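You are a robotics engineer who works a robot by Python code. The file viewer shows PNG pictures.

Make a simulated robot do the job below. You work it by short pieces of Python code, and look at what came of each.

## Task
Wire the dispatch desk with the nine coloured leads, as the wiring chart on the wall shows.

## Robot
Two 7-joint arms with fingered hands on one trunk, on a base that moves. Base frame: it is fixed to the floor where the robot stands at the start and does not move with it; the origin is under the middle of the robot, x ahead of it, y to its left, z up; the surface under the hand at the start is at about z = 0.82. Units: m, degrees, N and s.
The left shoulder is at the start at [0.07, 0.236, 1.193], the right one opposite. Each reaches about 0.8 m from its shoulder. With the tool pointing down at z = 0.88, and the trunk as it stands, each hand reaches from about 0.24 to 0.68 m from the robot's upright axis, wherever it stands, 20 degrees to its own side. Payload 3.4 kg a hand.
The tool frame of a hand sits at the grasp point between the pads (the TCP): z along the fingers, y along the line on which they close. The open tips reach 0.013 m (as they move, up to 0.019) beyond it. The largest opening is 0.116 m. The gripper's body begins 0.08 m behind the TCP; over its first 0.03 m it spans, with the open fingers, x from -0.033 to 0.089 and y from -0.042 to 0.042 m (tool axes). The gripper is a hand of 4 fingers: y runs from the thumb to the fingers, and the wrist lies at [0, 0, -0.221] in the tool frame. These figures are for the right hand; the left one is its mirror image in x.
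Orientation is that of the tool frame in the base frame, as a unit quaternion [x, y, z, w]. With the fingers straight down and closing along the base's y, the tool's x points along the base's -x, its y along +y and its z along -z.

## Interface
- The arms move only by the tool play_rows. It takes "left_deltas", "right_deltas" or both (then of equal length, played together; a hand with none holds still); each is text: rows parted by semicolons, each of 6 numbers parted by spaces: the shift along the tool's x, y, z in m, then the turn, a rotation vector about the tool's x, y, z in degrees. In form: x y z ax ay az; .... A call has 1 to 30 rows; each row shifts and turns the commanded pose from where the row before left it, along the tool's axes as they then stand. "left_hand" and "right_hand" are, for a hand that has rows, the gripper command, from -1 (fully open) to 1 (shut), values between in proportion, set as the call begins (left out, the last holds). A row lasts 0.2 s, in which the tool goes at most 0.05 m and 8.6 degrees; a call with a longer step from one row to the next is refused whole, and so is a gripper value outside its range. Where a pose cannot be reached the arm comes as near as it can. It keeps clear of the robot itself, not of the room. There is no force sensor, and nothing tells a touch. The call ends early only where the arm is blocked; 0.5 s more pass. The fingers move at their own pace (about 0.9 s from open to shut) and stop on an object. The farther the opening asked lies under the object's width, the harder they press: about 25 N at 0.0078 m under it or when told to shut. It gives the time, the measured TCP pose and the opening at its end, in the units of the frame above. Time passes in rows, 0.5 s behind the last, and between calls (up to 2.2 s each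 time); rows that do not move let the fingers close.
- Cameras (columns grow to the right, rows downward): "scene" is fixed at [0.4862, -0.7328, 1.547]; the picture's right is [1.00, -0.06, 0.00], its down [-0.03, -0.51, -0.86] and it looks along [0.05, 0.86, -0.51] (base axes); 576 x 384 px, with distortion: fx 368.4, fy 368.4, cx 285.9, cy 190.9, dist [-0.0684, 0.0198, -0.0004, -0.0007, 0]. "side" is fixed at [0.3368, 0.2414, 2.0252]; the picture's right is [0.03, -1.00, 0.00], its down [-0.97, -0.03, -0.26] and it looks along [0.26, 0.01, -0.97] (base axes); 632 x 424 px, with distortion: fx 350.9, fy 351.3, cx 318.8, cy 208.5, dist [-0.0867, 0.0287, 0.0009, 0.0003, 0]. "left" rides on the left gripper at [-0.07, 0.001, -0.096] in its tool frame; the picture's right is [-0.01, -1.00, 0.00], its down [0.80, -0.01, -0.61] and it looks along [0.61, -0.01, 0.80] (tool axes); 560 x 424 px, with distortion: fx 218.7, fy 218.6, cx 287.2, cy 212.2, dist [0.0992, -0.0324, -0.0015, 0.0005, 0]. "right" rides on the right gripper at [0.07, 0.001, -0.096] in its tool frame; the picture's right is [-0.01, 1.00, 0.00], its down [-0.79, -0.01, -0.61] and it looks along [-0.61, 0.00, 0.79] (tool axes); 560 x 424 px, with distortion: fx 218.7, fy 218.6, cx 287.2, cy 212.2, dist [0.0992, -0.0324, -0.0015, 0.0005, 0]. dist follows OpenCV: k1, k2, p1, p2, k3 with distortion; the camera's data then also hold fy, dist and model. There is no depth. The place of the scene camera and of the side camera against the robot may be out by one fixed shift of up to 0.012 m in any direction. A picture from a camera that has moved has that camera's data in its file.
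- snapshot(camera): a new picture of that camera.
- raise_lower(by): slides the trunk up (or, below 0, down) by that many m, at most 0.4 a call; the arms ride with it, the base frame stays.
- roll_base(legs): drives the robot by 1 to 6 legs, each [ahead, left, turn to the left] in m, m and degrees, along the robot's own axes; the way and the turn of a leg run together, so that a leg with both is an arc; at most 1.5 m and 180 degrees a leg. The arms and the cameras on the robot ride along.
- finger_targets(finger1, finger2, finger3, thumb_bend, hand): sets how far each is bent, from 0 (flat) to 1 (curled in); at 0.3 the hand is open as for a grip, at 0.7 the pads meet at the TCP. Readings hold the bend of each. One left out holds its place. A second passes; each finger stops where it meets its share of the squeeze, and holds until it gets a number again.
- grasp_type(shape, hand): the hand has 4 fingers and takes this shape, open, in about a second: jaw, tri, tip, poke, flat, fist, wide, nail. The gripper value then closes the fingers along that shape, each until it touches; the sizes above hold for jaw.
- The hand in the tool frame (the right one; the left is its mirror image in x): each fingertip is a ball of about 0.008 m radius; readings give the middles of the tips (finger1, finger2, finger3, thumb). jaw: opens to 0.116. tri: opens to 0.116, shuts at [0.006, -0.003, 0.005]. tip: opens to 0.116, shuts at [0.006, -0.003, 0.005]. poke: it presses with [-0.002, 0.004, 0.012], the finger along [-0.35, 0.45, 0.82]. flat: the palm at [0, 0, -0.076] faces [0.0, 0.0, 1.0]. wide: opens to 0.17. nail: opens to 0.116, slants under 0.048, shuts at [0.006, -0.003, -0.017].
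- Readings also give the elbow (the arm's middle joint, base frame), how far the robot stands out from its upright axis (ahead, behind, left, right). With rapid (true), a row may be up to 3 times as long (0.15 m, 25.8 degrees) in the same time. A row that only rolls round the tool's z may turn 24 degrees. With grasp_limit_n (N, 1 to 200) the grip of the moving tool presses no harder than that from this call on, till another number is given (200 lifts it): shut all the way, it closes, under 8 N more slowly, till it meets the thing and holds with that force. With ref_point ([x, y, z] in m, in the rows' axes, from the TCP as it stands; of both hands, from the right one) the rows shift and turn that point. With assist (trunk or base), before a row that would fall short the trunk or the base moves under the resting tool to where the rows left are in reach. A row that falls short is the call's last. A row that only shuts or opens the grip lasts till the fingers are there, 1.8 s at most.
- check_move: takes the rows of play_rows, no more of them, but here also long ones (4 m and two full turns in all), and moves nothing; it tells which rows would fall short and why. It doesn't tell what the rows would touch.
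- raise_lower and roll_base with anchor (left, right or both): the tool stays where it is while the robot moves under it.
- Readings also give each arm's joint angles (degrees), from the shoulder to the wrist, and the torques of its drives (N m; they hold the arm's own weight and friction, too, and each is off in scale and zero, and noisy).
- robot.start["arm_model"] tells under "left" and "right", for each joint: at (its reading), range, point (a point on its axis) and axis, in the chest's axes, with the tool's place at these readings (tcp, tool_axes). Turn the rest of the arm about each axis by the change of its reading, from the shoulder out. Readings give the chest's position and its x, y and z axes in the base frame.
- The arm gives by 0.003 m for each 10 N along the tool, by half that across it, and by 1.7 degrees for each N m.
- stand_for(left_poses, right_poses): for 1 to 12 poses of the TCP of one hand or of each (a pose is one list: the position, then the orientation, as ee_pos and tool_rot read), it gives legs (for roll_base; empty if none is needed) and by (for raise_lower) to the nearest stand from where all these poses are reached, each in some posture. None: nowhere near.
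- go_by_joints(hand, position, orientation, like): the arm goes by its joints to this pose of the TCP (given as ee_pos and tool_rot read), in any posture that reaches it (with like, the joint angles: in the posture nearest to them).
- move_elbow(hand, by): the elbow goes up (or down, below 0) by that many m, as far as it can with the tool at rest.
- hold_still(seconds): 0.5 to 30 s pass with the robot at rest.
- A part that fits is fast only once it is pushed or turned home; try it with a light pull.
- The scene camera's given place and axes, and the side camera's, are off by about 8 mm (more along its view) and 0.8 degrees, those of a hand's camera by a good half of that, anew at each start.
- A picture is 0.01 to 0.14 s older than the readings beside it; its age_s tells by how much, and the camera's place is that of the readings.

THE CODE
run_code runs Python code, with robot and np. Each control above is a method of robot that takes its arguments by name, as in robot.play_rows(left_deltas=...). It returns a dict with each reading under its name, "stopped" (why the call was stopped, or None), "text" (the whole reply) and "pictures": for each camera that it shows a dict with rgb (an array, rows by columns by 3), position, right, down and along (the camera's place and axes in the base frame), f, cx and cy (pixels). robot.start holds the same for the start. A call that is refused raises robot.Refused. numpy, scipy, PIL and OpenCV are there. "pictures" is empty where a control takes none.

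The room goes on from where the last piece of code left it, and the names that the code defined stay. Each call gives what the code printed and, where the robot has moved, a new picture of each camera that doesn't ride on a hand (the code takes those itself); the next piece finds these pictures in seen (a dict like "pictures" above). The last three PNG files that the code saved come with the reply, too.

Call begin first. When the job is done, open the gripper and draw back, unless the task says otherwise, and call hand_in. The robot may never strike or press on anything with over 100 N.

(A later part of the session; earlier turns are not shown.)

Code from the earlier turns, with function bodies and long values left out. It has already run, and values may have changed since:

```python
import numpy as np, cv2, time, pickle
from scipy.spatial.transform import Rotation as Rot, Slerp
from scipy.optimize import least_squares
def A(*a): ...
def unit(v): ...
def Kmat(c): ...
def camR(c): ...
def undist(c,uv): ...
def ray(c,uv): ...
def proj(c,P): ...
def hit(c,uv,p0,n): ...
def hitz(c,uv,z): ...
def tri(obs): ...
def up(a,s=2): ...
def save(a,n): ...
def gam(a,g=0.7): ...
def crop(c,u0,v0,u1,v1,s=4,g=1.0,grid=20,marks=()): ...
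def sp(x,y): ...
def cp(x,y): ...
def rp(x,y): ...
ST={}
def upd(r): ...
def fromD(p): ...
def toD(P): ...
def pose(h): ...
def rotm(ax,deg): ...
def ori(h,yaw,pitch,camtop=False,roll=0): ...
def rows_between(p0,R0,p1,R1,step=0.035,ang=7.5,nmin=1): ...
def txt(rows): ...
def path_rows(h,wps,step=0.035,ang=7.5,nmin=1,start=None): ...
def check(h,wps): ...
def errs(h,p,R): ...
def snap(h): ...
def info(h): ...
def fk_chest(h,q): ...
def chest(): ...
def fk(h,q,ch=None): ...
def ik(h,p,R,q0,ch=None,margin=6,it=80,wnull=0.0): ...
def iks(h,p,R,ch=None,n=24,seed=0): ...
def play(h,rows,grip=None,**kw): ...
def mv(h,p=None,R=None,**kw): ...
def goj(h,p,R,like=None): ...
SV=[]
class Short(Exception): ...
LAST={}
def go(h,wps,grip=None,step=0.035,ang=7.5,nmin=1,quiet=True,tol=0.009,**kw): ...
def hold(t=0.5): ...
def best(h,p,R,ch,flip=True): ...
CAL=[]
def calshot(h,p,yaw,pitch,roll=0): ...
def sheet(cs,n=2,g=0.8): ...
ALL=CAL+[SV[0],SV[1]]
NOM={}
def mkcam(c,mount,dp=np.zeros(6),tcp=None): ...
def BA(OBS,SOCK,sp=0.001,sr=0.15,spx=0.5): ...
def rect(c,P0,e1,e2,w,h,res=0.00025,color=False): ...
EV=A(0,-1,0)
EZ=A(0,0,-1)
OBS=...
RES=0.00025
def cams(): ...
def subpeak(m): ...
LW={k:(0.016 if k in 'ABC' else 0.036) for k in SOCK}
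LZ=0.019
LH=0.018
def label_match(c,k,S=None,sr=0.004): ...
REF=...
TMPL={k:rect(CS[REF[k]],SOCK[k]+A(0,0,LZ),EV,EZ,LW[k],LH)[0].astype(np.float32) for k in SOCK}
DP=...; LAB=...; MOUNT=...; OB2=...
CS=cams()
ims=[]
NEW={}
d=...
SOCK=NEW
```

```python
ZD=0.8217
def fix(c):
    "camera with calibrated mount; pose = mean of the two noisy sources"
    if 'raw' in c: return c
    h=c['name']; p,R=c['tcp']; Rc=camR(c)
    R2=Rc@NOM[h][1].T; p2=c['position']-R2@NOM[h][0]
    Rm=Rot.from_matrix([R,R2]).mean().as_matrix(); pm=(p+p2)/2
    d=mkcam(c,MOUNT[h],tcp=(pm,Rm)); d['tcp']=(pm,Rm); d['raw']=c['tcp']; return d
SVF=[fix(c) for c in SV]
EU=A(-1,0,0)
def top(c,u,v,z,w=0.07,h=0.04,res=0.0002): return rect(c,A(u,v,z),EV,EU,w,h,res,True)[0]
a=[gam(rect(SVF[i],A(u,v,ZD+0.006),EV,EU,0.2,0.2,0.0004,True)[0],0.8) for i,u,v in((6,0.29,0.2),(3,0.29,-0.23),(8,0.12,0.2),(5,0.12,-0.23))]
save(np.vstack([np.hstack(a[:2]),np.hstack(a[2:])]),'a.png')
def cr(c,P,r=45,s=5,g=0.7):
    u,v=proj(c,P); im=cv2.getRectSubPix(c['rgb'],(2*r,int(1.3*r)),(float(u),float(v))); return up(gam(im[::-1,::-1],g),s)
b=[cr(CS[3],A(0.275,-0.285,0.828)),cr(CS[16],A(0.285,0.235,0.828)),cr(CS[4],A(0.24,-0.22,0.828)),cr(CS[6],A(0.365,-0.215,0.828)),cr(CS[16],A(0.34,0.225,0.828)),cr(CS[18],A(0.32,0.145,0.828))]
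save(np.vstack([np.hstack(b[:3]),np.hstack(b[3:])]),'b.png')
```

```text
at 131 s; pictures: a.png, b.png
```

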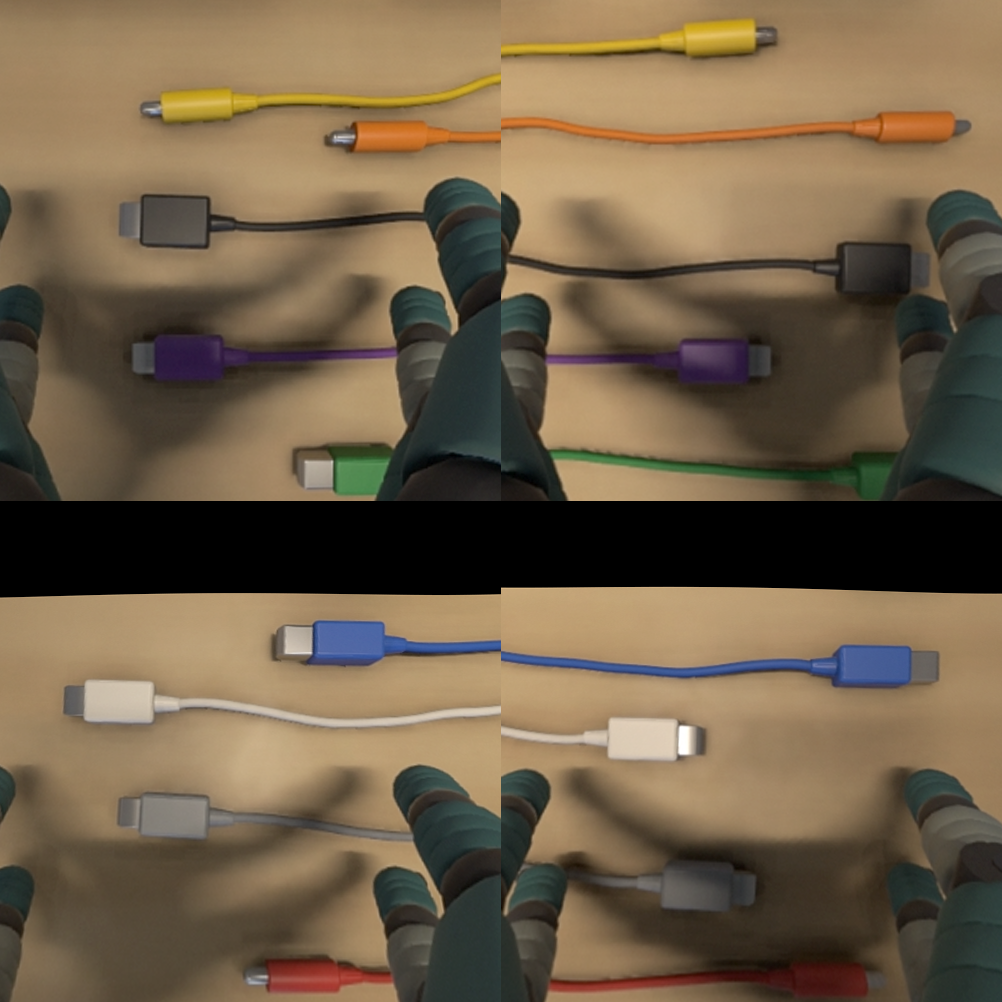

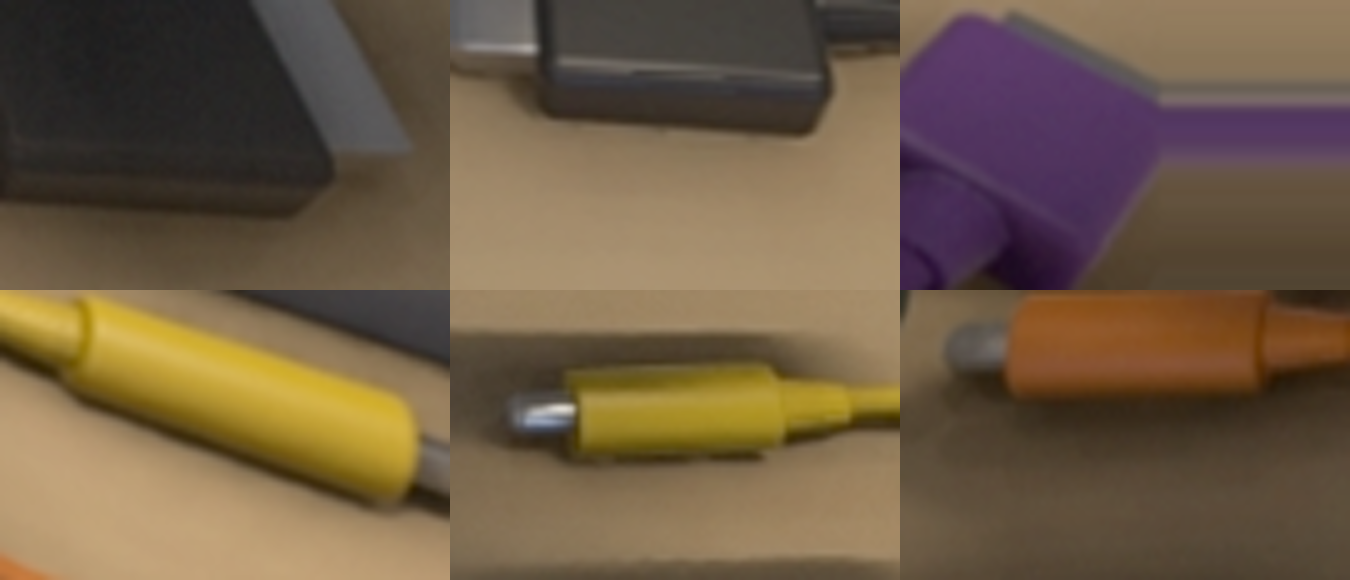

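```python
lib=r'''
from scipy.ndimage import map_coordinates
import itertools
_g=np.array([unit(v) for v in itertools.product((0,.5,1),repeat=3) if any(v)])
def boxpts(x0,x1,W,H,r):
    out=[]
    for s in itertools.product((-1,1),repeat=3):
        s=A(s); out.append(A((x0+x1)/2,0,0)+s*(A((x1-x0)/2,W/2,H/2)-r)+r*_g*s)
    return np.vstack(out)
_a=np.linspace(0,2*np.pi,32,endpoint=False)
def rings(l): return np.vstack([np.stack([np.full(32,x),r*np.cos(_a),r*np.sin(_a)],1) for x,r in l])
def parts(kind,d):
    L,W,H,Ln,Wn,Hn=d
    if kind=='bar':
        body=rings([(0,W/2-.0007),(-.0007,W/2),(-L+.0007,W/2),(-L,W/2-.0007)]); nose=rings([(0,Wn/2),(Ln-.0015,Wn/2),(Ln,Wn/2-.001)])
    else:
        body=boxpts(-L,0,W,H,0.001); nose=boxpts(0,Ln,Wn,Hn,0.0003)
    return body,nose,rings([(-L,0.0036),(-L-0.011,0.0026),(-L-0.02,0.0022)])
DIM=dict(bar=A(.028,.0115,.0115,.009,.0055,.0055),usb=A(.027,.0165,.008,.009,.012,.0045),hdmi=A(.027,.0205,.0095,.009,.014,.0045),rj=A(.027,.0155,.012,.012,.0117,.008))
KIND=dict(red='bar',orange='bar',yellow='bar',white='usb',grey='usb',purple='usb',black='hdmi',blue='rj',green='rj')
def hull(c,P):
    uv=proj(c,P); idx=cv2.convexHull(uv.astype(np.float32),returnPoints=False)[:,0]; return idx,uv
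def sil_samples(c,kind,d,p,R,use=(0,1),sp=1.5,occ=None):
    ps=parts(kind,d); hs=[hull(c,p+X@R.T) for X in ps]; polys=[uv[i].astype(np.float32) for i,uv in hs]; out=[]
    camx=(R.T@(c['position']-p))[0]
    for j in use:
        idx,uv=hs[j]; cen=uv[idx].mean(0)
        for a,b in zip(idx,np.roll(idx,-1)):
            e=uv[b]-uv[a]; l=np.linalg.norm(e)
            if l<0.7: continue
            n=A(e[1],-e[0])/l
            if n@(uv[a]-cen)<0: n=-n
            m=max(1,int(l/sp))
            for t in (np.arange(m)+.5)/m:
                q=uv[a]+t*e
                if not(4<q[0]<c['rgb'].shape[1]-5 and 4<q[1]<c['rgb'].shape[0]-5): continue
                if j==1 and ps[1][a,0]*(1-t)+ps[1][b,0]*t<0.001: continue
                ins=[cv2.pointPolygonTest(polys[k],(float(q[0]),float(q[1])),True) for k in range(3)]
                if ins[2]>-1.5: continue
                if j==1 and ins[0]>-1.5: continue
                if j==0 and ins[1]>-0.5 and camx>-0.002: continue
                if occ is not None and occ[int(round(q[1])),int(round(q[0]))]: continue
                X=ps[j]; za=(p+R@X[a]-c['position'])@c['along']; zb=(p+R@X[b]-c['position'])@c['along']; t3=t*za/(t*za+(1-t)*zb)
                out.append((j,a,b,t3,q[0],q[1],n[0],n[1]))
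    return np.array(out).reshape(-1,8),polys
def feat(c):
    if 'feat' not in c:
        f=np.log(c['rgb'].astype(np.float32)+8); m=f.mean(2,keepdims=True)
        c['feat']=cv2.GaussianBlur(np.concatenate([(f-m)*1.5,m*0.7],2),(0,0),0.5)
    return c['feat']
def find_edges(c,S,rng):
    ts=np.arange(-rng-.5,rng+.51,0.25); q=S[:,None,4:6]+ts[None,:,None]*S[:,None,6:8]; f=feat(c)
    v=np.stack([map_coordinates(f[...,k],[q[...,1],q[...,0]],order=1,mode='nearest') for k in range(4)],2)
    g=np.linalg.norm(v[:,4:]-v[:,:-4],axis=2); tt=ts[2:-2]
    sc=g*np.exp(-0.5*(tt/(rng*0.9))**2); j=sc.argmax(1); ar=np.arange(len(j))
    for _ in range(3):
        jm=np.clip(j-1,0,len(tt)-1); jp=np.clip(j+1,0,len(tt)-1)
        j=np.where(g[ar,jp]>g[ar,j],jp,np.where(g[ar,jm]>g[ar,j],jm,j))
    ok=(j>0)&(j<len(tt)-1); jj=np.clip(j,1,len(tt)-2)
    a,b,cc=g[ar,jj-1],g[ar,jj],g[ar,jj+1]; t=tt[jj]+0.25*np.clip(0.5*(a-cc)/(a-2*b+cc-1e-9),-1,1)
    return t,np.where(ok,np.clip((b-0.03)/0.15,0,1),0)
def fitplug(cs,kind,par,x0,sig,rngs=(5,3,2,1.5),use=(0,1),extra=None):
    "par(x)->(p,R,dims) or a list of these, one for each picture; sig: prior sigmas"
    x=A(x0).copy(); sig=A(sig)
    def get(x,i):
        r=par(x); return r[i] if isinstance(r,list) else r
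    for rng in rngs:
        data=[]
        for i,c in enumerate(cs):
            p,R,d=get(x,i); S,_=sil_samples(c,kind,d,p,R,use,occ=c.get('occ'))
            if len(S)<3: continue
            t,w=find_edges(c,S,rng); data.append((i,S,S[:,4:6]+t[:,None]*S[:,6:8],w))
        def f(x):
            r=[]
            for i,S,E,w in data:
                p,R,d=get(x,i); ps=parts(kind,d); allp=np.vstack(ps[:2]); o=(S[:,0]*len(ps[0])).astype(int)
                X=allp[o+S[:,1].astype(int)]*(1-S[:,3:4])+allp[o+S[:,2].astype(int)]*S[:,3:4]
                r.append(((proj(cs[i],p+X@R.T)-E)*S[:,6:8]).sum(1)*w/(0.2*rng))
            r.append((x-x0)/sig)
            if extra is not None: r.append(extra(x))
            return np.concatenate(r)
        s=least_squares(f,x,loss='cauchy',x_scale=sig,diff_step=None,max_nfev=15); x=s.x
    n=sum(len(a[1]) for a in data); rr=f(x)[:n]*0.2*rngs[-1]; ww=np.concatenate([a[3] for a in data])
    return x,dict(n=n,good=int(((np.abs(rr)<0.5*ww)&(ww>0.3)).sum()),med=round(float(np.median(np.abs(rr[ww>0.3]))),2))
def overlay(c,kind,d,p,R,r=40,s=5,g=0.7,flip=True,pts=(),h=None):
    cen=proj(c,p-R[:,0]*0.008); h=h or r
    u0=int(np.clip(cen[0]-r,0,c['rgb'].shape[1]-2*r)); v0=int(np.clip(cen[1]-h,0,c['rgb'].shape[0]-2*h))
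    a=up(gam(c['rgb'][v0:v0+2*h,u0:u0+2*r],g),s).copy()
    S,polys=sil_samples(c,kind,d,p,R,occ=None,sp=2)
    for q in S[:,4:6]: cv2.circle(a,(int(round((q[0]-u0+.5)*s-.5)),int(round((q[1]-v0+.5)*s-.5))),1,(0,255,255),-1)
    for P in pts:
        q=proj(c,P); cv2.circle(a,(int(round((q[0]-u0+.5)*s-.5)),int(round((q[1]-v0+.5)*s-.5))),1,(255,0,255),-1)
    return a[::-1,::-1] if flip else a
def tile(ims,n):
    ims=list(ims)
    while len(ims)%n: ims.append(ims[0]*0)
    return np.vstack([np.hstack(ims[i:i+n]) for i in range(0,len(ims),n)])
'''
open('lib4.py','w').write(lib); exec(lib)
def pp(tilei,x,y):
    u,v=((0.29,0.2),(0.29,-0.23),(0.12,0.2),(0.12,-0.23))[tilei]
    return u-((y%501)-250)*0.0004, v-((x%501)-250)*0.0004
PLUG={('yellow','L'):pp(0,162,107),('orange','L'):pp(0,357,137),('black','L'):pp(0,142,221),('purple','L'):pp(0,156,358),('green','L'):pp(0,332,469),
('yellow','R'):pp(1,753,37),('orange','R'):pp(1,953,127),('black','R'):pp(1,910,269),('purple','R'):pp(1,748,360),('green','R'):pp(1,925,478),
('blue','L'):pp(2,313,643),('white','L'):pp(2,86,701),('grey','L'):pp(2,141,814),('red','L'):pp(2,268,975),
('blue','R'):pp(3,908,666),('white','R'):pp(3,677,740),('grey','R'):pp(3,731,887),('red','R'):pp(3,866,979)}
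# masks of the open hands
def handmask(h):
    st=np.stack([c['rgb'].astype(np.float32) for c in CAL+SV if c['name']==h]); ch_=st/(st.sum(3,keepdims=True)+10)
    m=((ch_[...,0]-ch_[...,2]).std(0)<0.035)&(np.median(st.mean(3),0)<85)
    m=cv2.morphologyEx(m.astype(np.uint8),cv2.MORPH_CLOSE,np.ones((9,9),np.uint8))
    return cv2.dilate(m,np.ones((9,9),np.uint8))>0
HM={h:handmask(h) for h in('left','right')}
save(np.hstack([CAL[0]['rgb']*HM['right'][...,None],CAL[13]['rgb']*HM['left'][...,None]]),'a.png')
print({k:np.round(v,3) for k,v in PLUG.items()})
```

```text
{('yellow', 'L'): array([0.347, 0.235]), ('orange', 'L'): array([0.335, 0.157]), ('black', 'L'): array([0.302, 0.243]), ('purple', 'L'): array([0.247, 0.238]), ('green', 'L'): array([0.202, 0.167]), ('yellow', 'R'): array([ 0.375, -0.231]), ('orange', 'R'): array([ 0.339, -0.311]), ('black', 'R'): array([ 0.282, -0.294]), ('purple', 'R'): array([ 0.246, -0.229]), ('green', 'R'): array([ 0.199, -0.3  ]), ('blue', 'L'): array([0.163, 0.175]), ('white', 'L'): array([0.14 , 0.266]), ('grey', 'L'): array([0.095, 0.244]), ('red', 'L'): array([0.03 , 0.193]), ('blue', 'R'): array([ 0.154, -0.293]), ('white', 'R'): array([ 0.124, -0.2  ]), ('grey', 'R'): array([ 0.066, -0.222]), ('red', 'R'): array([ 0.029, -0.276])}
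at 131 s; pictures: a.png
```

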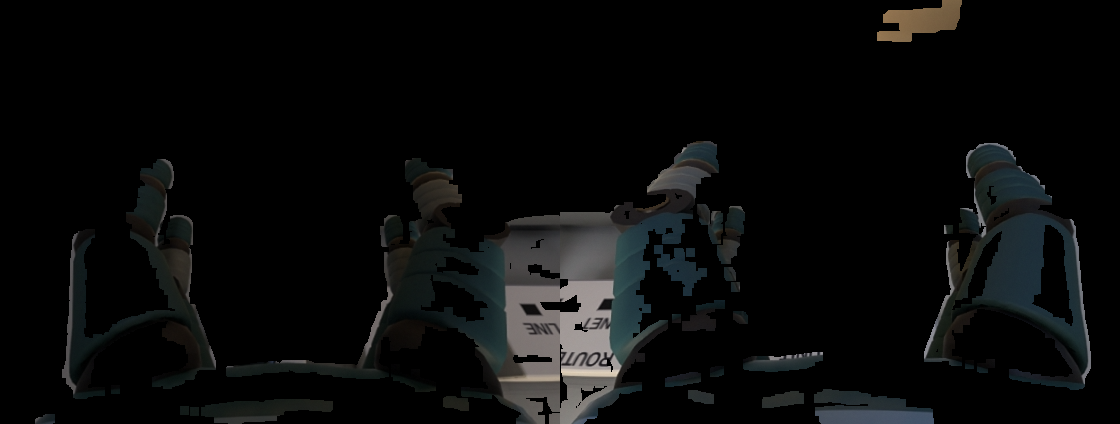

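```python
PG=dict(right=[(275,310),(330,310),(348,350),(335,430),(385,435),(385,590),(430,730),(580,720),(730,730),(770,590),(765,440),(815,425),(805,320),(870,305),(910,355),(960,405),(1025,450),(1015,740),(1080,848),(60,848),(135,770),(140,470),(200,385),(245,345)],
left=[(250,285),(320,282),(338,330),(320,410),(378,415),(375,560),(420,710),(580,700),(735,705),(775,560),(768,415),(825,410),(812,300),(880,285),(925,335),(1030,430),(1060,750),(1120,800),(1120,848),(20,848),(100,720),(98,420),(175,375)])
HM={}
for h,pg in PG.items():
    m=np.zeros((424,560),np.uint8); cv2.fillPoly(m,[(np.array(pg)/2).astype(np.int32)],1); HM[h]=cv2.dilate(m,np.ones((7,7),np.uint8))>0
VIEWS=CS[:len(CAL)]+SVF[3:]
for c in VIEWS: c['occ']=HM[c['name']]
def visible(c,P,dmax=0.22):
    d=P-c['position']
    if d@c['along']<0.03 or np.linalg.norm(d)>dmax: return False
    q=proj(c,P)
    return 15<q[0]<545 and 15<q[1]<409 and not c['occ'][int(q[1]),int(q[0])] and (d@c['along'])/np.linalg.norm(d)>0.55
FIT={}; ims=[]
for (col,e),(u,v) in PLUG.items():
    kind=KIND[col]; yaw=90 if e=='L' else -90
    cs=[c for c in VIEWS if visible(c,A(u,v-np.sign(v)*0.012,ZD+0.005))]
    if len(cs)<2: print(col,e,'views',len(cs)); continue
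    n=len(cs)
    def par(x):
        d=x[3:9].copy()
        if kind=='bar': d[2]=d[1]; d[5]=d[4]
        return [(A(x[0],x[1],ZD+d[2]/2)+x[9+3*i:12+3*i],rotm('z',x[2]),d) for i in range(n)]
    x,q=fitplug(cs,kind,par,np.r_[u,v,yaw,DIM[kind],np.zeros(3*n)],np.r_[.003,.003,5,[.002]*3,[.001]*3,[.0002 if c['name'] and any(c is k for k in CS) else .0006 for c in cs for _ in range(3)]],rngs=(4,3,2,2,1.5))
    FIT[col,e]=x[:9]; print(col,e,n,x[:3],(x[3:9]*1e3).round(1),q)
    i=int(np.argmin([np.linalg.norm(c['position']-par(x)[0][0]) for c in cs])); p,R,d=par(x)[i]; ims.append(overlay(cs[i],kind,d,p,R,r=60,s=3,h=40,flip=False))
save(tile(ims,4),'a.png')
```

```text
yellow L 4 [ 0.3441  0.2366 94.0425] [28.5 10.3 11.5  4.8  3.7  5.5] {'n': 264, 'good': 217, 'med': 0.22}
orange L 6 [ 0.3325  0.1592 90.4076] [27.9 11.5 11.5  7.9  4.7  5.5] {'n': 489, 'good': 360, 'med': 0.22}
black L 3 [ 0.3018  0.2451 88.8184] [27.4 20.5  9.1  8.7 14.1  4.7] {'n': 319, 'good': 223, 'med': 0.16}
purple L 4 [ 0.2454  0.2393 89.7646] [27.6 16.1  8.4  9.  11.8  1.5] {'n': 414, 'good': 299, 'med': 0.14}
green L 3 [ 0.2008  0.1681 89.7548] [26.7 14.4 12.  10.  10.3  7.5] {'n': 208, 'good': 169, 'med': 0.12}
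yellow R 3 [  0.3753  -0.2314 -86.1961] [28.2 10.6 11.5  7.4  5.8  5.5] {'n': 278, 'good': 227, 'med': 0.21}
orange R views 1
black R 3 [  0.2814  -0.2916 -91.71  ] [26.8 19.7 10.3  8.2 13.2  6.2] {'n': 400, 'good': 348, 'med': 0.16}
purple R 3 [  0.2457  -0.2272 -89.854 ] [27.8 16.5  8.1  9.3 12.3  0.8] {'n': 301, 'good': 260, 'med': 0.15}
green R views 1
blue L 3 [ 0.1633  0.1761 89.1049] [26.5 14.  12.7 10.1 11.3  6.2] {'n': 267, 'good': 229, 'med': 0.15}
white L 3 [ 0.141   0.2666 88.6279] [27.4 16.9  9.4  8.6 11.6  5.7] {'n': 305, 'good': 279, 'med': 0.19}
grey L 2 [ 0.0954  0.2439 86.8544] [27.5 16.9  8.8  8.8 10.8  6.3] {'n': 195, 'good': 181, 'med': 0.15}
red L views 1
blue R 2 [  0.1537  -0.2907 -90.4431] [26.8 14.2 12.6 11.6 11.   8.4] {'n': 199, 'good': 176, 'med': 0.19}
white R 2 [  0.1246  -0.1996 -91.5555] [28.9 16.8  7.2  8.3 11.8  0.9] {'n': 188, 'good': 136, 'med': 0.1}
grey R views 1
red R views 1
at 131 s; pictures: a.png
```

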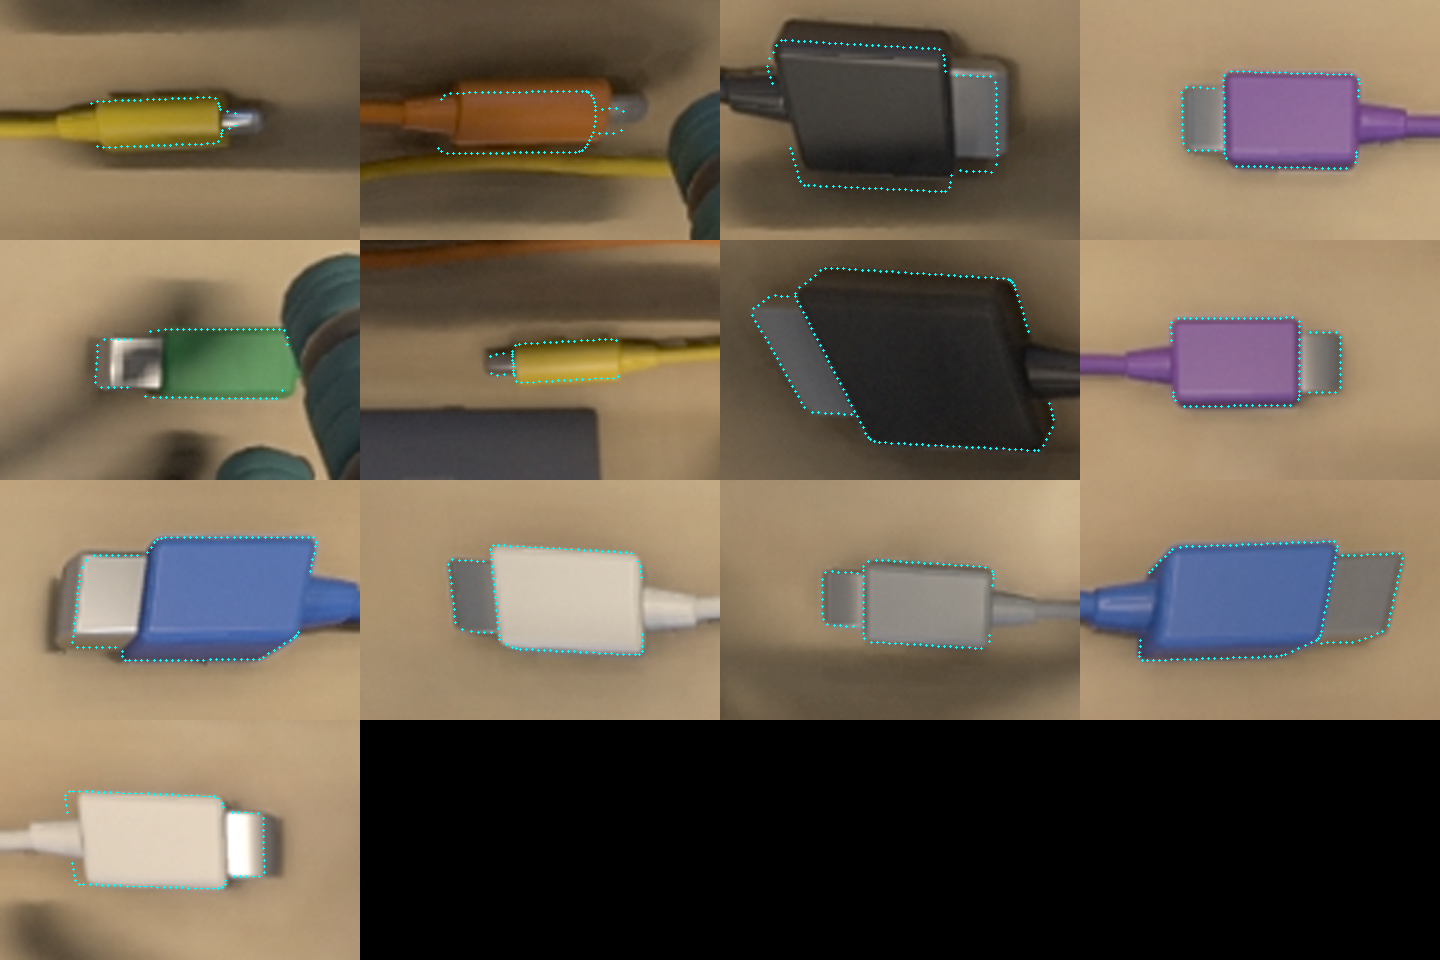

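```python
def shot(h): return fix(snap(h))
def ft(h,**k): return upd(robot.finger_targets(hand=h,**k))
def tips(h): return A(ST[h+'_fingertips'])
mv('right',A(0.28,-0.12,0.97),ori('right',0,15))
mv('left',A(0.26,0.06,1.0),ori('left',-85,45)); info('left')
upd(robot.grasp_type(shape='nail',hand='right'))
play('right',[np.zeros(6)],grip=0.92); print(tips('right'),ST['right_bend'])
ft('right',finger2=0.6,finger3=0.6); print(tips('right'),ST['right_bend'])
hold(); print(tips('right'),ST['right_bend'])
a=shot('right'); b=shot('left')
ft('right',finger2=0.66,finger3=0.66); print(tips('right'),ST['right_bend'])
a2=shot('right')
save(np.hstack([gam(a['rgb'][::-1,::-1]),gam(a2['rgb'][::-1,::-1])]),'a.png'); save(up(gam(b['rgb'][::-1,::-1]),2),'b.png')
```

```text
left p [0.2611 0.0621 0.9984] z [ 0.066  -0.6996 -0.7115] x [ 0.0641 -0.7086  0.7027] w 0.1162 q [69.0, 57.4, -85.9, 112.6, 102.9, -44.5, -132.9] elb [0.0518 0.4493 1.2087]
[[ 0.0191  0.0105 -0.017 ]
 [-0.0188  0.0102 -0.0165]
 [-0.0192 -0.0102 -0.0169]
 [ 0.019  -0.0105 -0.0185]] [0.74, 0.74, 0.74, 0.49]
[[ 0.0191  0.0105 -0.017 ]
 [-0.019   0.0083 -0.0058]
 [-0.019  -0.0091 -0.0057]
 [ 0.0194 -0.0104 -0.0178]] [0.74, 0.72, 0.72, 0.49]
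[[ 0.0191  0.0105 -0.017 ]
 [-0.0183  0.015  -0.0008]
 [-0.0191 -0.015  -0.001 ]
 [ 0.0194 -0.0104 -0.0178]] [0.74, 0.67, 0.67, 0.49]
[[ 0.0191  0.0105 -0.017 ]
 [-0.0188  0.0144  0.0045]
 [-0.0187 -0.014   0.0049]
 [ 0.0194 -0.0104 -0.0178]] [0.74, 0.66, 0.66, 0.49]
at 143 s; pictures: scene, side, a.png, b.png
```

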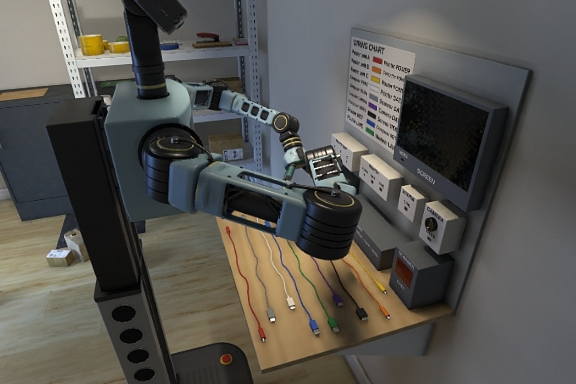

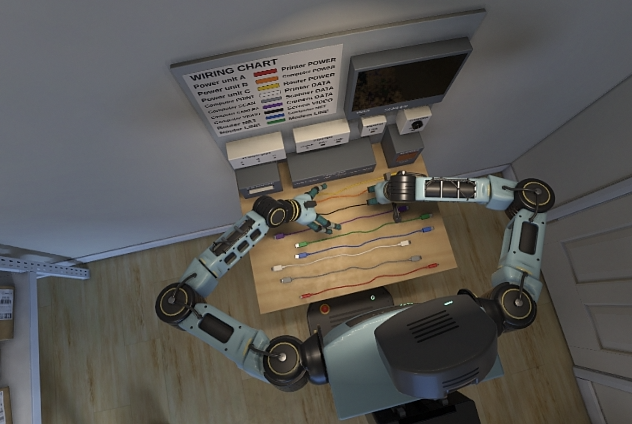

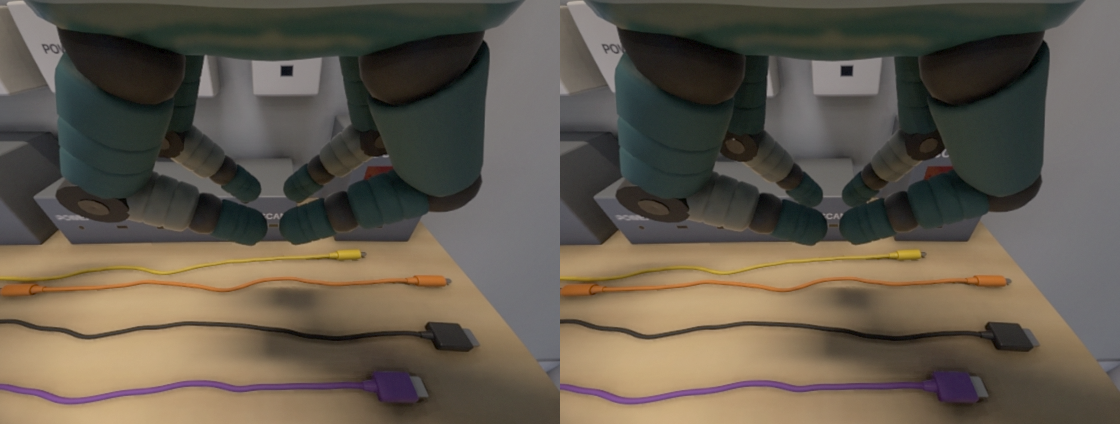

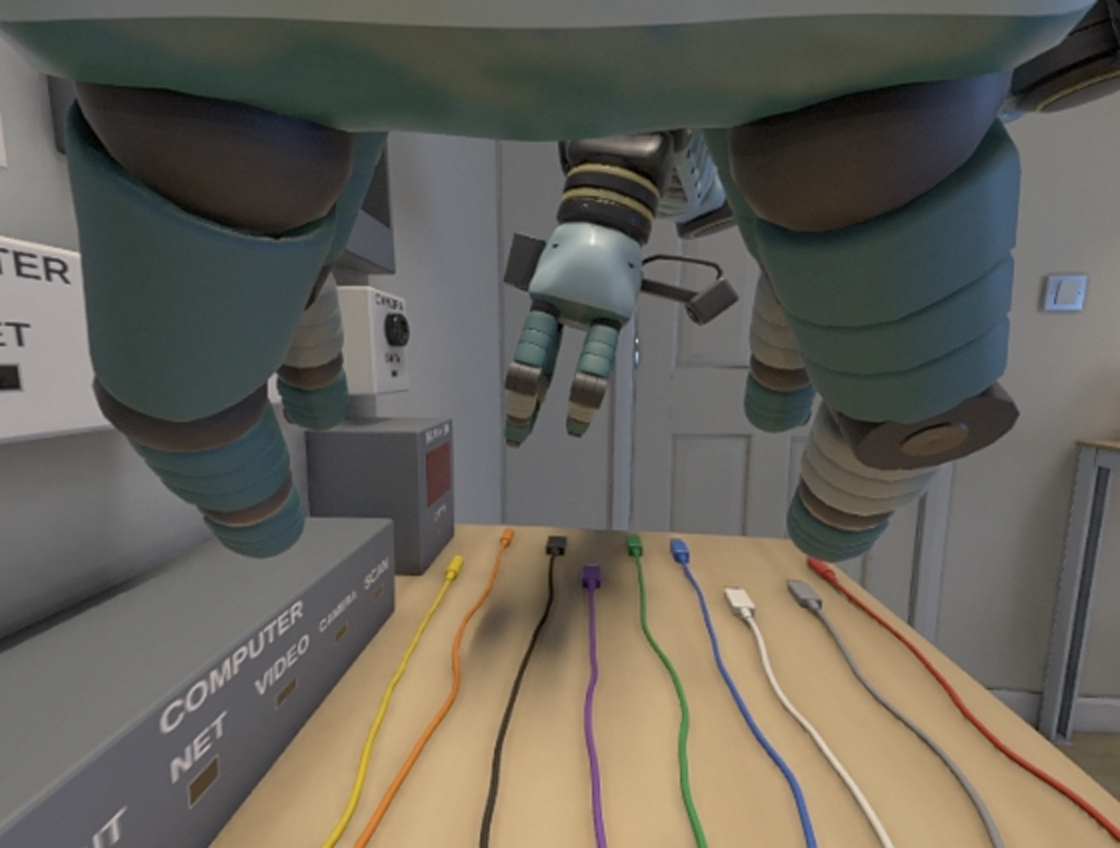

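```python
mv('right',A(0.27,-0.13,0.98),ori('right',90,0)); hold(); info('right')
b=shot('left'); p,R=pose('right')
def gridim(im,res,step=0.01):
    im=im.copy(); ny,nx=im.shape[:2]; n=int(round(step/res))
    for i in range(-30,31):
        x=nx//2+i*n; y=ny//2+i*n
        if 0<=x<nx: cv2.line(im,(x,0),(x,ny),(255,255,0) if i%5==0 else (90,90,90),1)
        if 0<=y<ny: cv2.line(im,(0,y),(nx,y),(255,255,0) if i%5==0 else (90,90,90),1)
    return im
ims=[gridim(gam(rect(b,p+R@A(x,0,-0.05),R[:,1],R[:,2],0.18,0.16,0.00025,True)[0],0.6),0.00025) for x in(-0.019,0.019)]
save(np.hstack(ims),'a.png')
```

```text
right p [ 0.2684 -0.1307  0.9784] z [-0.0044 -0.0009 -1.    ] x [-0.0031 -1.      0.0009] w 0.0056 q [83.7, 40.9, -94.9, 105.9, 83.0, -82.6, -114.0] elb [ 0.1184 -0.3925  1.2476]
at 146 s; pictures: scene, side, a.png
```

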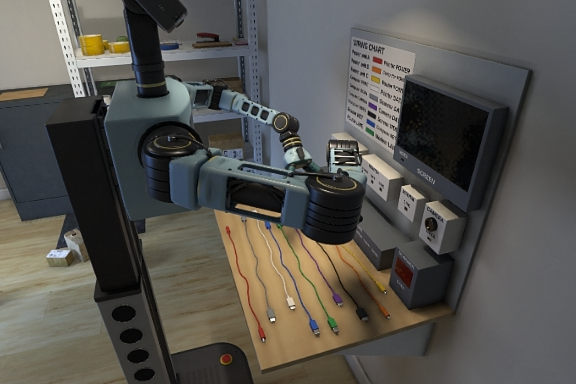

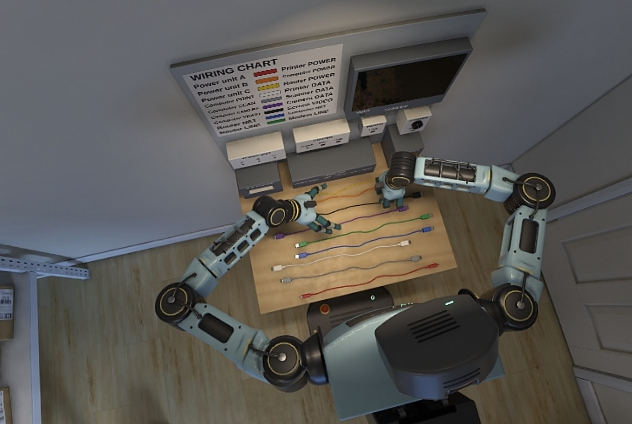

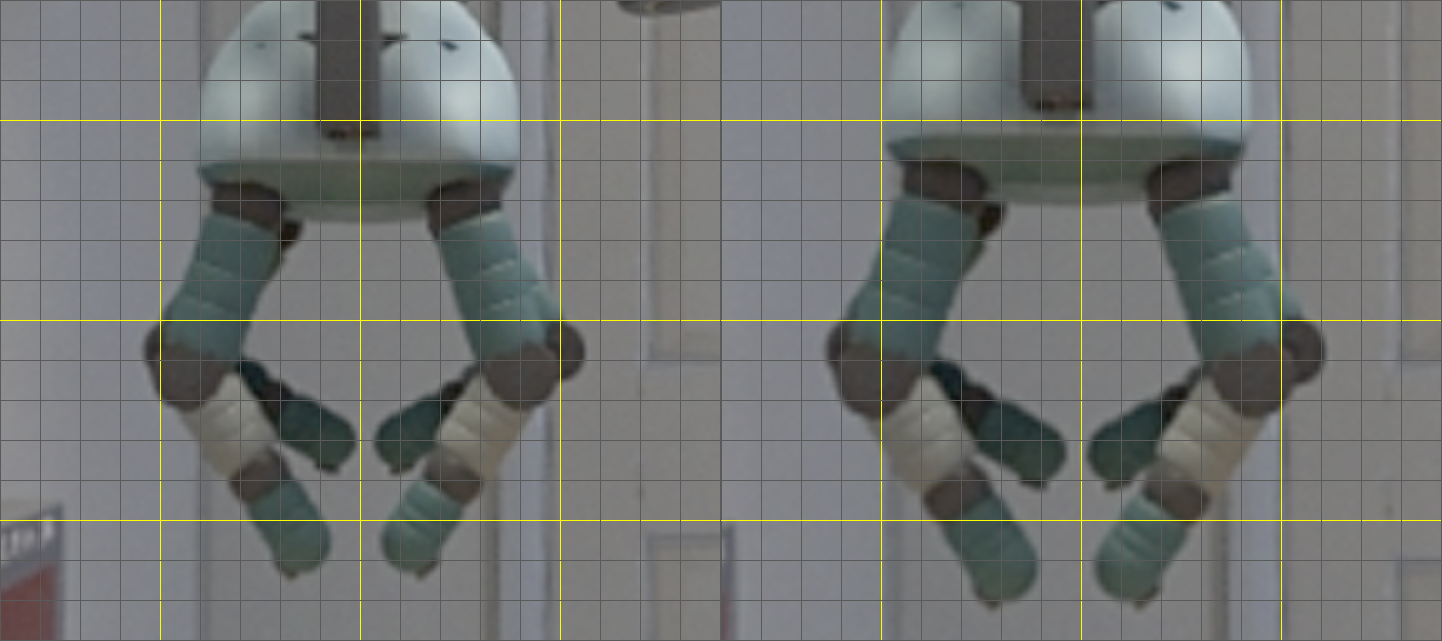

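```python
lib=r'''
def label_match(c,k,sr=0.004):
    P0=LAB[k]; d=P0-c['position']
    if d@c['along']<0.03 or np.linalg.norm(d)>0.4 or unit(d)[0]<0.3 or unit(d)@c['along']<0.55: return None
    im,uv=rect(c,P0,EV,EZ,LW[k]+2*sr,LH+2*sr)
    m=cv2.matchTemplate(im.astype(np.float32),TMPL[k],cv2.TM_CCOEFF_NORMED)
    x,y,s=subpeak(m); off=(x-(m.shape[1]-1)/2)*RES*EV+(y-(m.shape[0]-1)/2)*RES*EZ
    return off,s,proj(c,P0+off)
def locate(c,thr=0.78,sp=0.0006,sr=0.08,verbose=False):
    "correct a hand camera's pose by the labels it sees"
    obs=[]
    for k in LAB:
        m=label_match(c,k)
        if m and m[1]>thr and 8<m[2][0]<552 and 8<m[2][1]<416: obs.append((k,m[2],m[1]))
    if not obs:
        d=dict(c); d['labels']=[]; d['corr']=np.zeros(3); return d
    P=np.array([LAB[o[0]] for o in obs]); U=np.array([o[1] for o in obs]); W=np.array([1/(0.08+1.5*(1-o[2])) for o in obs])[:,None]
    mo=MOUNT[c['name']]; sg=np.r_[[sp]*3,[np.radians(sr)]*3]
    s=least_squares(lambda x:np.r_[((proj(mkcam(c,mo,x),P)-U)*W).ravel(),x/sg],np.zeros(6),x_scale=sg,loss='soft_l1',f_scale=2)
    d=mkcam(c,mo,s.x); p,R=c['tcp']; d['tcp']=(p+s.x[:3],Rot.from_rotvec(s.x[3:]).as_matrix()@R); d['labels']=[o[0] for o in obs]; d['corr']=s.x[:3]
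    if verbose: print([(o[0],round(o[2],2)) for o in obs],(s.x[:3]*1e3).round(2))
    return d
def shot(h): return fix(snap(h))
def ft(h,**k): return upd(robot.finger_targets(hand=h,**k))
def tips(h): return A(ST[h+'_fingertips'])
def nudge(h,d=(0,0,0),rv=(0,0,0),about=None,n=1,pad=0):
    "shift by d and turn by rv (deg), both in desk axes, about a desk point"
    p,R=pose(h); Q=Rot.from_rotvec(np.radians(rv)).as_matrix(); a=p if about is None else A(about)
    rows=rows_between(p,R,a+Q@(p-a)+A(d),Q@R,0.03,6,n)+[np.zeros(6)]*pad
    r=play(h,rows); LAST['r']=r; return r
'''
open('lib5.py','w').write(lib); exec(lib)
mv('left',A(0.24,0.2,1.0),ori('left',-30,20))
mv('right',A(0.29,-0.05,0.93),ori('right',0,15))
mv('right',A(0.34,-0.05,0.90),ori('right',0,15))
c=locate(shot('right'),verbose=True); prev=c['tcp'][0]; pr=pose('right')[0]
for d in [(0,0,0),(0,0,0),(0,.0005,0),(0,.0005,0),(0,-.0005,0),(0,-.001,0),(0,0,.0005),(0,0,.0005),(0,0,-.0005),(0,0,-.001),(.002,0,0),(.002,0,0),(.005,0,0),(-.005,0,0),(0,.003,0),(0,0,-.003)]:
    nudge('right',d); c=locate(shot('right')); print(A(d)*1e3,'cam',((c['tcp'][0]-prev)*1e3).round(2),'read',((pose('right')[0]-pr)*1e3).round(2),len(c['labels'])); prev=c['tcp'][0]; pr=pose('right')[0]
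```

```text
[('scan', 0.94)] [ 0.01  0.15 -0.29]
[0. 0. 0.] cam [ 0.06 -0.41 -0.16] read [ 0.24 -0.27 -0.2 ] 1
[0. 0. 0.] cam [ 0.1   0.04 -0.04] read [0. 0. 0.] 1
[0.  0.5 0. ] cam [-0.26  1.12 -0.3 ] read [-1.4   0.57 -1.9 ] 1
[0.  0.5 0. ] cam [-0.92  1.54 -0.27] read [-0.03  3.1   0.3 ] 1
[ 0.  -0.5  0. ] cam [-0.51 -1.   -0.37] read [ 0.06 -1.36 -1.1 ] 1
[ 0. -1.  0.] cam [ 0.38 -1.11 -0.26] read [-0.35 -2.18  0.6 ] 1
[0.  0.  0.5] cam [-0.15 -0.09 -0.03] read [-0.12 -0.07  0.  ] 1
[0.  0.  0.5] cam [-0.74 -0.51  1.66] read [-0.76 -0.53  1.  ] 1
[ 0.   0.  -0.5] cam [-0.03 -0.06 -0.01] read [ 0.   0.  -0.1] 1
[ 0.  0. -1.] cam [-0.26 -0.04 -2.18] read [-1.26  0.74 -1.3 ] 1
[2. 0. 0.] cam [ 1.38  0.31 -0.38] read [ 2.86  0.3  -1.2 ] 1
[2. 0. 0.] cam [ 2.44 -0.55  0.92] read [ 1.21 -0.52  1.1 ] 1
[5. 0. 0.] cam [ 4.94 -0.93  0.28] read [ 5.16 -1.22  1.6 ] 1
[-5.  0.  0.] cam [-5.17 -0.22 -0.27] read [-4.54 -0.38 -0.8 ] 1
[0. 3. 0.] cam [-0.3   3.67  0.81] read [-0.75  3.5   1.1 ] 1
[ 0.  0. -3.] cam [ 1.18 -0.46 -4.34] read [ 1.34  0.38 -4.8 ] 1
at 161 s; pictures: scene, side
```

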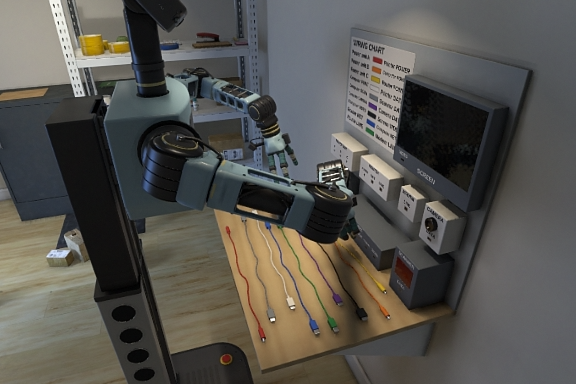

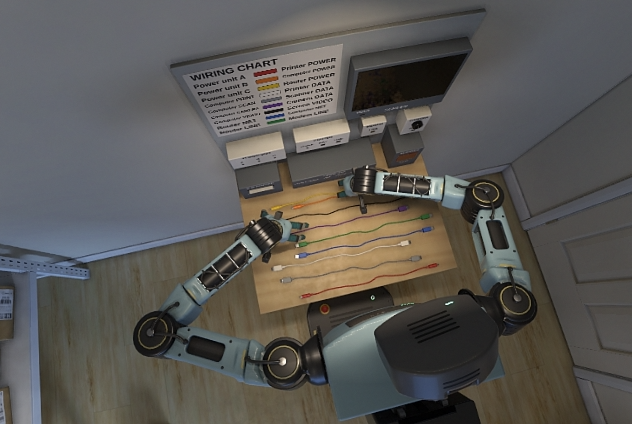

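```python
lib=r'''
DIM=dict(bar=A(.028,.0113,.0113,.009,.0055,.0055),usb=A(.0275,.0166,.0086,.009,.012,.0045),hdmi=A(.0273,.0202,.0096,.009,.014,.0045),rj=A(.027,.0144,.0124,.012,.0115,.008))
PITCH=15; GRIPX=0.015
def finger_spheres(h,T=None):
    T=tips(h) if T is None else T; out=[]
    for i,t in enumerate(T):
        s=1 if i<2 else -1; b=A(0.028,-0.078); e=A(s*t[1],t[2]); d=np.linalg.norm(e-b); l1,l2=0.0442,0.0493
        a=(l1*l1-l2*l2+d*d)/(2*d); hh=np.sqrt(max(l1*l1-a*a,0)); u=(e-b)/d; k=b+a*u+hh*A(u[1],-u[0]); x=0.019*np.sign(t[0])
        for f in np.linspace(0,1,14):
            q=e+(k-e)*f; out.append((x,s*q[0],q[1],0.0078+0.0037*f))
            q=k+(b-k)*f; out.append((x,s*q[0],q[1],0.012+0.0015*f))
    return np.array(out)
_sph=np.array([unit(v) for v in itertools.product((-1,-.5,0,.5,1),repeat=3) if max(np.abs(v))==1])
def occmask(c,h,tcp=None,T=None,margin=2):
    p,R=tcp or c['tcp']; m=np.zeros(c['rgb'].shape[:2],np.uint8)
    for x,y,z,r in finger_spheres(h,T):
        P=p+R@A(x,y,z)+r*_sph; Q=(P-c['position'])@camR(c)
        ok=(Q[:,2]>0.01)&(np.hypot(Q[:,0],Q[:,1])<1.7*Q[:,2])
        if ok.sum()<3: continue
        cv2.fillConvexPoly(m,cv2.convexHull(np.round(proj(c,P[ok])).astype(np.int32)),1)
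    if c['name']==h: m[355:]=1
    return cv2.dilate(m,np.ones((2*margin+1,)*2,np.uint8))>0
def shot(h):
    c=fix(snap(h)); c['tips']=tips(h); c['occ']=occmask(c,h); return c
def label_match(c,k,sr=0.003):
    P0=LAB[k]; d=P0-c['position']
    if d@c['along']<0.03 or np.linalg.norm(d)>0.4 or unit(d)[0]<0.25 or unit(d)@c['along']<0.55: return None
    im,uv=rect(c,P0,EV,EZ,LW[k]+2*sr,LH+2*sr); T=TMPL[k]; o=(im.shape[0]-T.shape[0])//2; o2=(im.shape[1]-T.shape[1])//2
    bad=cv2.remap(c['occ'].astype(np.uint8),uv[...,0],uv[...,1],cv2.INTER_NEAREST,borderMode=cv2.BORDER_CONSTANT,borderValue=1)
    bad=cv2.dilate(bad,np.ones((9,9),np.uint8))[o:o+T.shape[0],o2:o2+T.shape[1]]; mk=(bad==0).astype(np.float32)
    txt_=np.abs(T-np.median(T))>0.4*np.abs(T-np.median(T)).max()
    fr=(mk*txt_).sum()/txt_.sum()
    if fr<0.4: return None
    m=np.nan_to_num(cv2.matchTemplate(im.astype(np.float32),T,cv2.TM_CCOEFF_NORMED,mask=mk),nan=0,posinf=0,neginf=0)
    x,y,s=subpeak(m); off=(x-(m.shape[1]-1)/2)*RES*EV+(y-(m.shape[0]-1)/2)*RES*EZ
    return off,s,proj(c,P0+off)
def front(h): return A(0.019 if h=='left' else -0.019,0,0.005)
def tcp_for(h,P,R): return A(P)-R@front(h)
def bend_for(halfgap): return float(0.7-(halfgap-0.0005)/0.146)
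def setfront(h,b2,b3=None,wait=3):
    b3=b2 if b3 is None else b3
    for i in range(wait):
        ft(h,finger2=b2,finger3=b3); B=ST[h+'_bend']
        if abs(B[1]-b2)<0.012 and abs(B[2]-b3)<0.012 and tips(h)[1:3,2].min()>0.0035: break
def prep(h,halfgap,rear=0.8):
    upd(robot.grasp_type(shape='nail',hand=h)); play(h,[np.zeros(6)],grip=rear); hold(); setfront(h,bend_for(halfgap))
def deskfit(c,col,u,v,yaw,rngs=(6,4,2,1.5),dz=0.0002):
    kind=KIND[col]; d=DIM[kind]
    par=lambda x:(A(x[0],x[1],ZD+d[2]/2+x[3]),rotm('z',x[2]),d)
    x,q=fitplug([c],kind,par,A(u,v,yaw,0),A(.005,.005,10,dz),rngs=rngs,use=(0,))
    return x,q,par(x)
def grip_pose(h,x,dz=0.0,back=0.0,gx=None,pitch=None):
    "TCP pose for the front tips beside a plug that lies at x=(u,v,yaw)"
    R=ori(h,x[2],PITCH if pitch is None else pitch); a=rotm('z',x[2])[:,0]
    return tcp_for(h,A(x[0],x[1],ZD+0.0085+dz)-a*((GRIPX if gx is None else gx)+back),R),R
def view(c,g=0.7,s=1): return up(gam(c['rgb'][::-1,::-1],g),s) if s!=1 else gam(c['rgb'][::-1,::-1],g)
'''
open('lib6.py','w').write(lib); exec(lib)
mv('right',A(0.25,-0.2,1.0),ori('right',0,15))
h='left'; col='black'
prep(h,DIM['hdmi'][1]/2+0.004); print(tips(h))
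x=A(0.302,0.244,89)
p,R=grip_pose(h,x,dz=0.05,back=-0.045)
mv(h,p+A(0,0,0.05),R); mv(h,p,R); hold()
c=shot(h); x,q,(pp_,Rp,d)=deskfit(c,col,*x); print(x,q)
im=c['rgb'].copy(); e=cv2.Canny(c['occ'].astype(np.uint8)*255,50,100)>0; im[e]=(255,0,0)
save(np.hstack([gam(im[::-1,::-1]),overlay(c,'hdmi',d,pp_,Rp,r=53,s=4)]),'a.png'); info(h)
```

```text
[[-0.0183  0.0138 -0.0182]
 [ 0.019   0.023   0.0046]
 [ 0.0192 -0.0223  0.0035]
 [-0.0185 -0.0138 -0.017 ]]
[ 0.2992  0.244  88.0667  0.0006] {'n': 107, 'good': 102, 'med': 0.19}
left p [0.3024 0.2552 0.88  ] z [ 0.0114  0.2603 -0.9655] x [0.0181 0.9653 0.2605] w 0.0123 q [63.2, 43.8, -85.8, 91.9, 59.6, -87.5, 50.1] elb [0.0882 0.4057 1.1759]
at 176 s; pictures: scene, side, a.png
```

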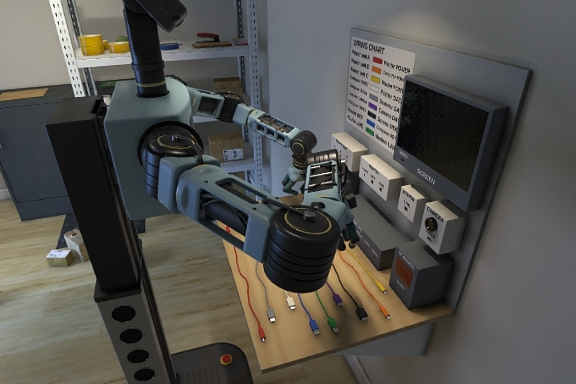

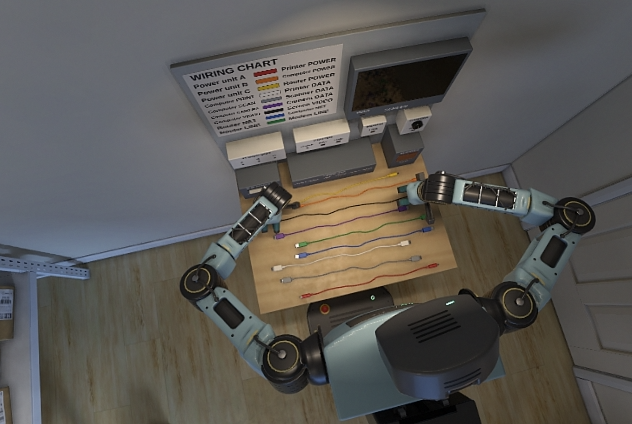

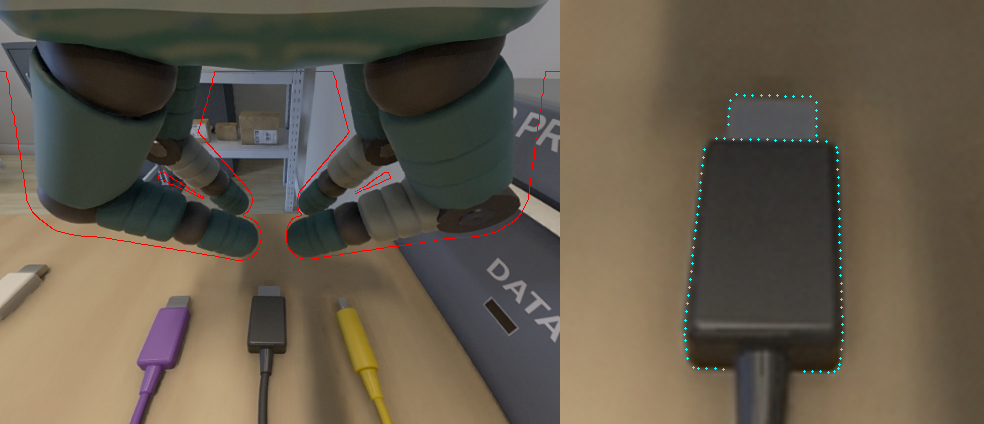

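```python
def show_hand(c,r=80,s=4,g=0.65,h=60,dy=0):
    p,R=c['tcp']; u,v=proj(c,p+R@front(c['name'])); u0=int(u-r); v0=int(v-h+dy)
    return up(gam(c['rgb'][v0:v0+2*h,u0:u0+2*r],g),s)[::-1,::-1]
x=x[:3]
p,R=grip_pose(h,x,dz=0.015); mv(h,p,R,step=0.02); hold()
print(errs(h,p,R))
p,R=grip_pose(h,x,dz=0.002); mv(h,p,R,step=0.006); hold()
print(errs(h,p,R)); c=shot(h); T=tips(h); print(T, c['tcp'][0]+T@c['tcp'][1].T)
x2,q,(pp_,Rp,d)=deskfit(c,col,*x,rngs=(3,2,1.5)); print(x2,q)
save(np.hstack([show_hand(c),overlay(c,'hdmi',d,pp_,Rp,r=60,s=4)]),'a.png')
```

```text
(array([0.0012, 0.0011, 0.0003]), array([-0.2122, -0.0516, -0.0287]))
(array([-0.0002,  0.0004,  0.0003]), array([-0.1894,  0.1074, -0.0077]))
[[-0.0183  0.0138 -0.0182]
 [ 0.019   0.023   0.0046]
 [ 0.0192 -0.0223  0.0035]
 [-0.0185 -0.0138 -0.017 ]] [[0.3105 0.1858 0.8453]
 [0.3212 0.2274 0.8328]
 [0.2759 0.2289 0.8339]
 [0.283  0.1869 0.8441]]
[ 0.2998  0.2465 88.8133 -0.0025] {'n': 64, 'good': 60, 'med': 0.13}
at 179 s; pictures: scene, side, a.png
```

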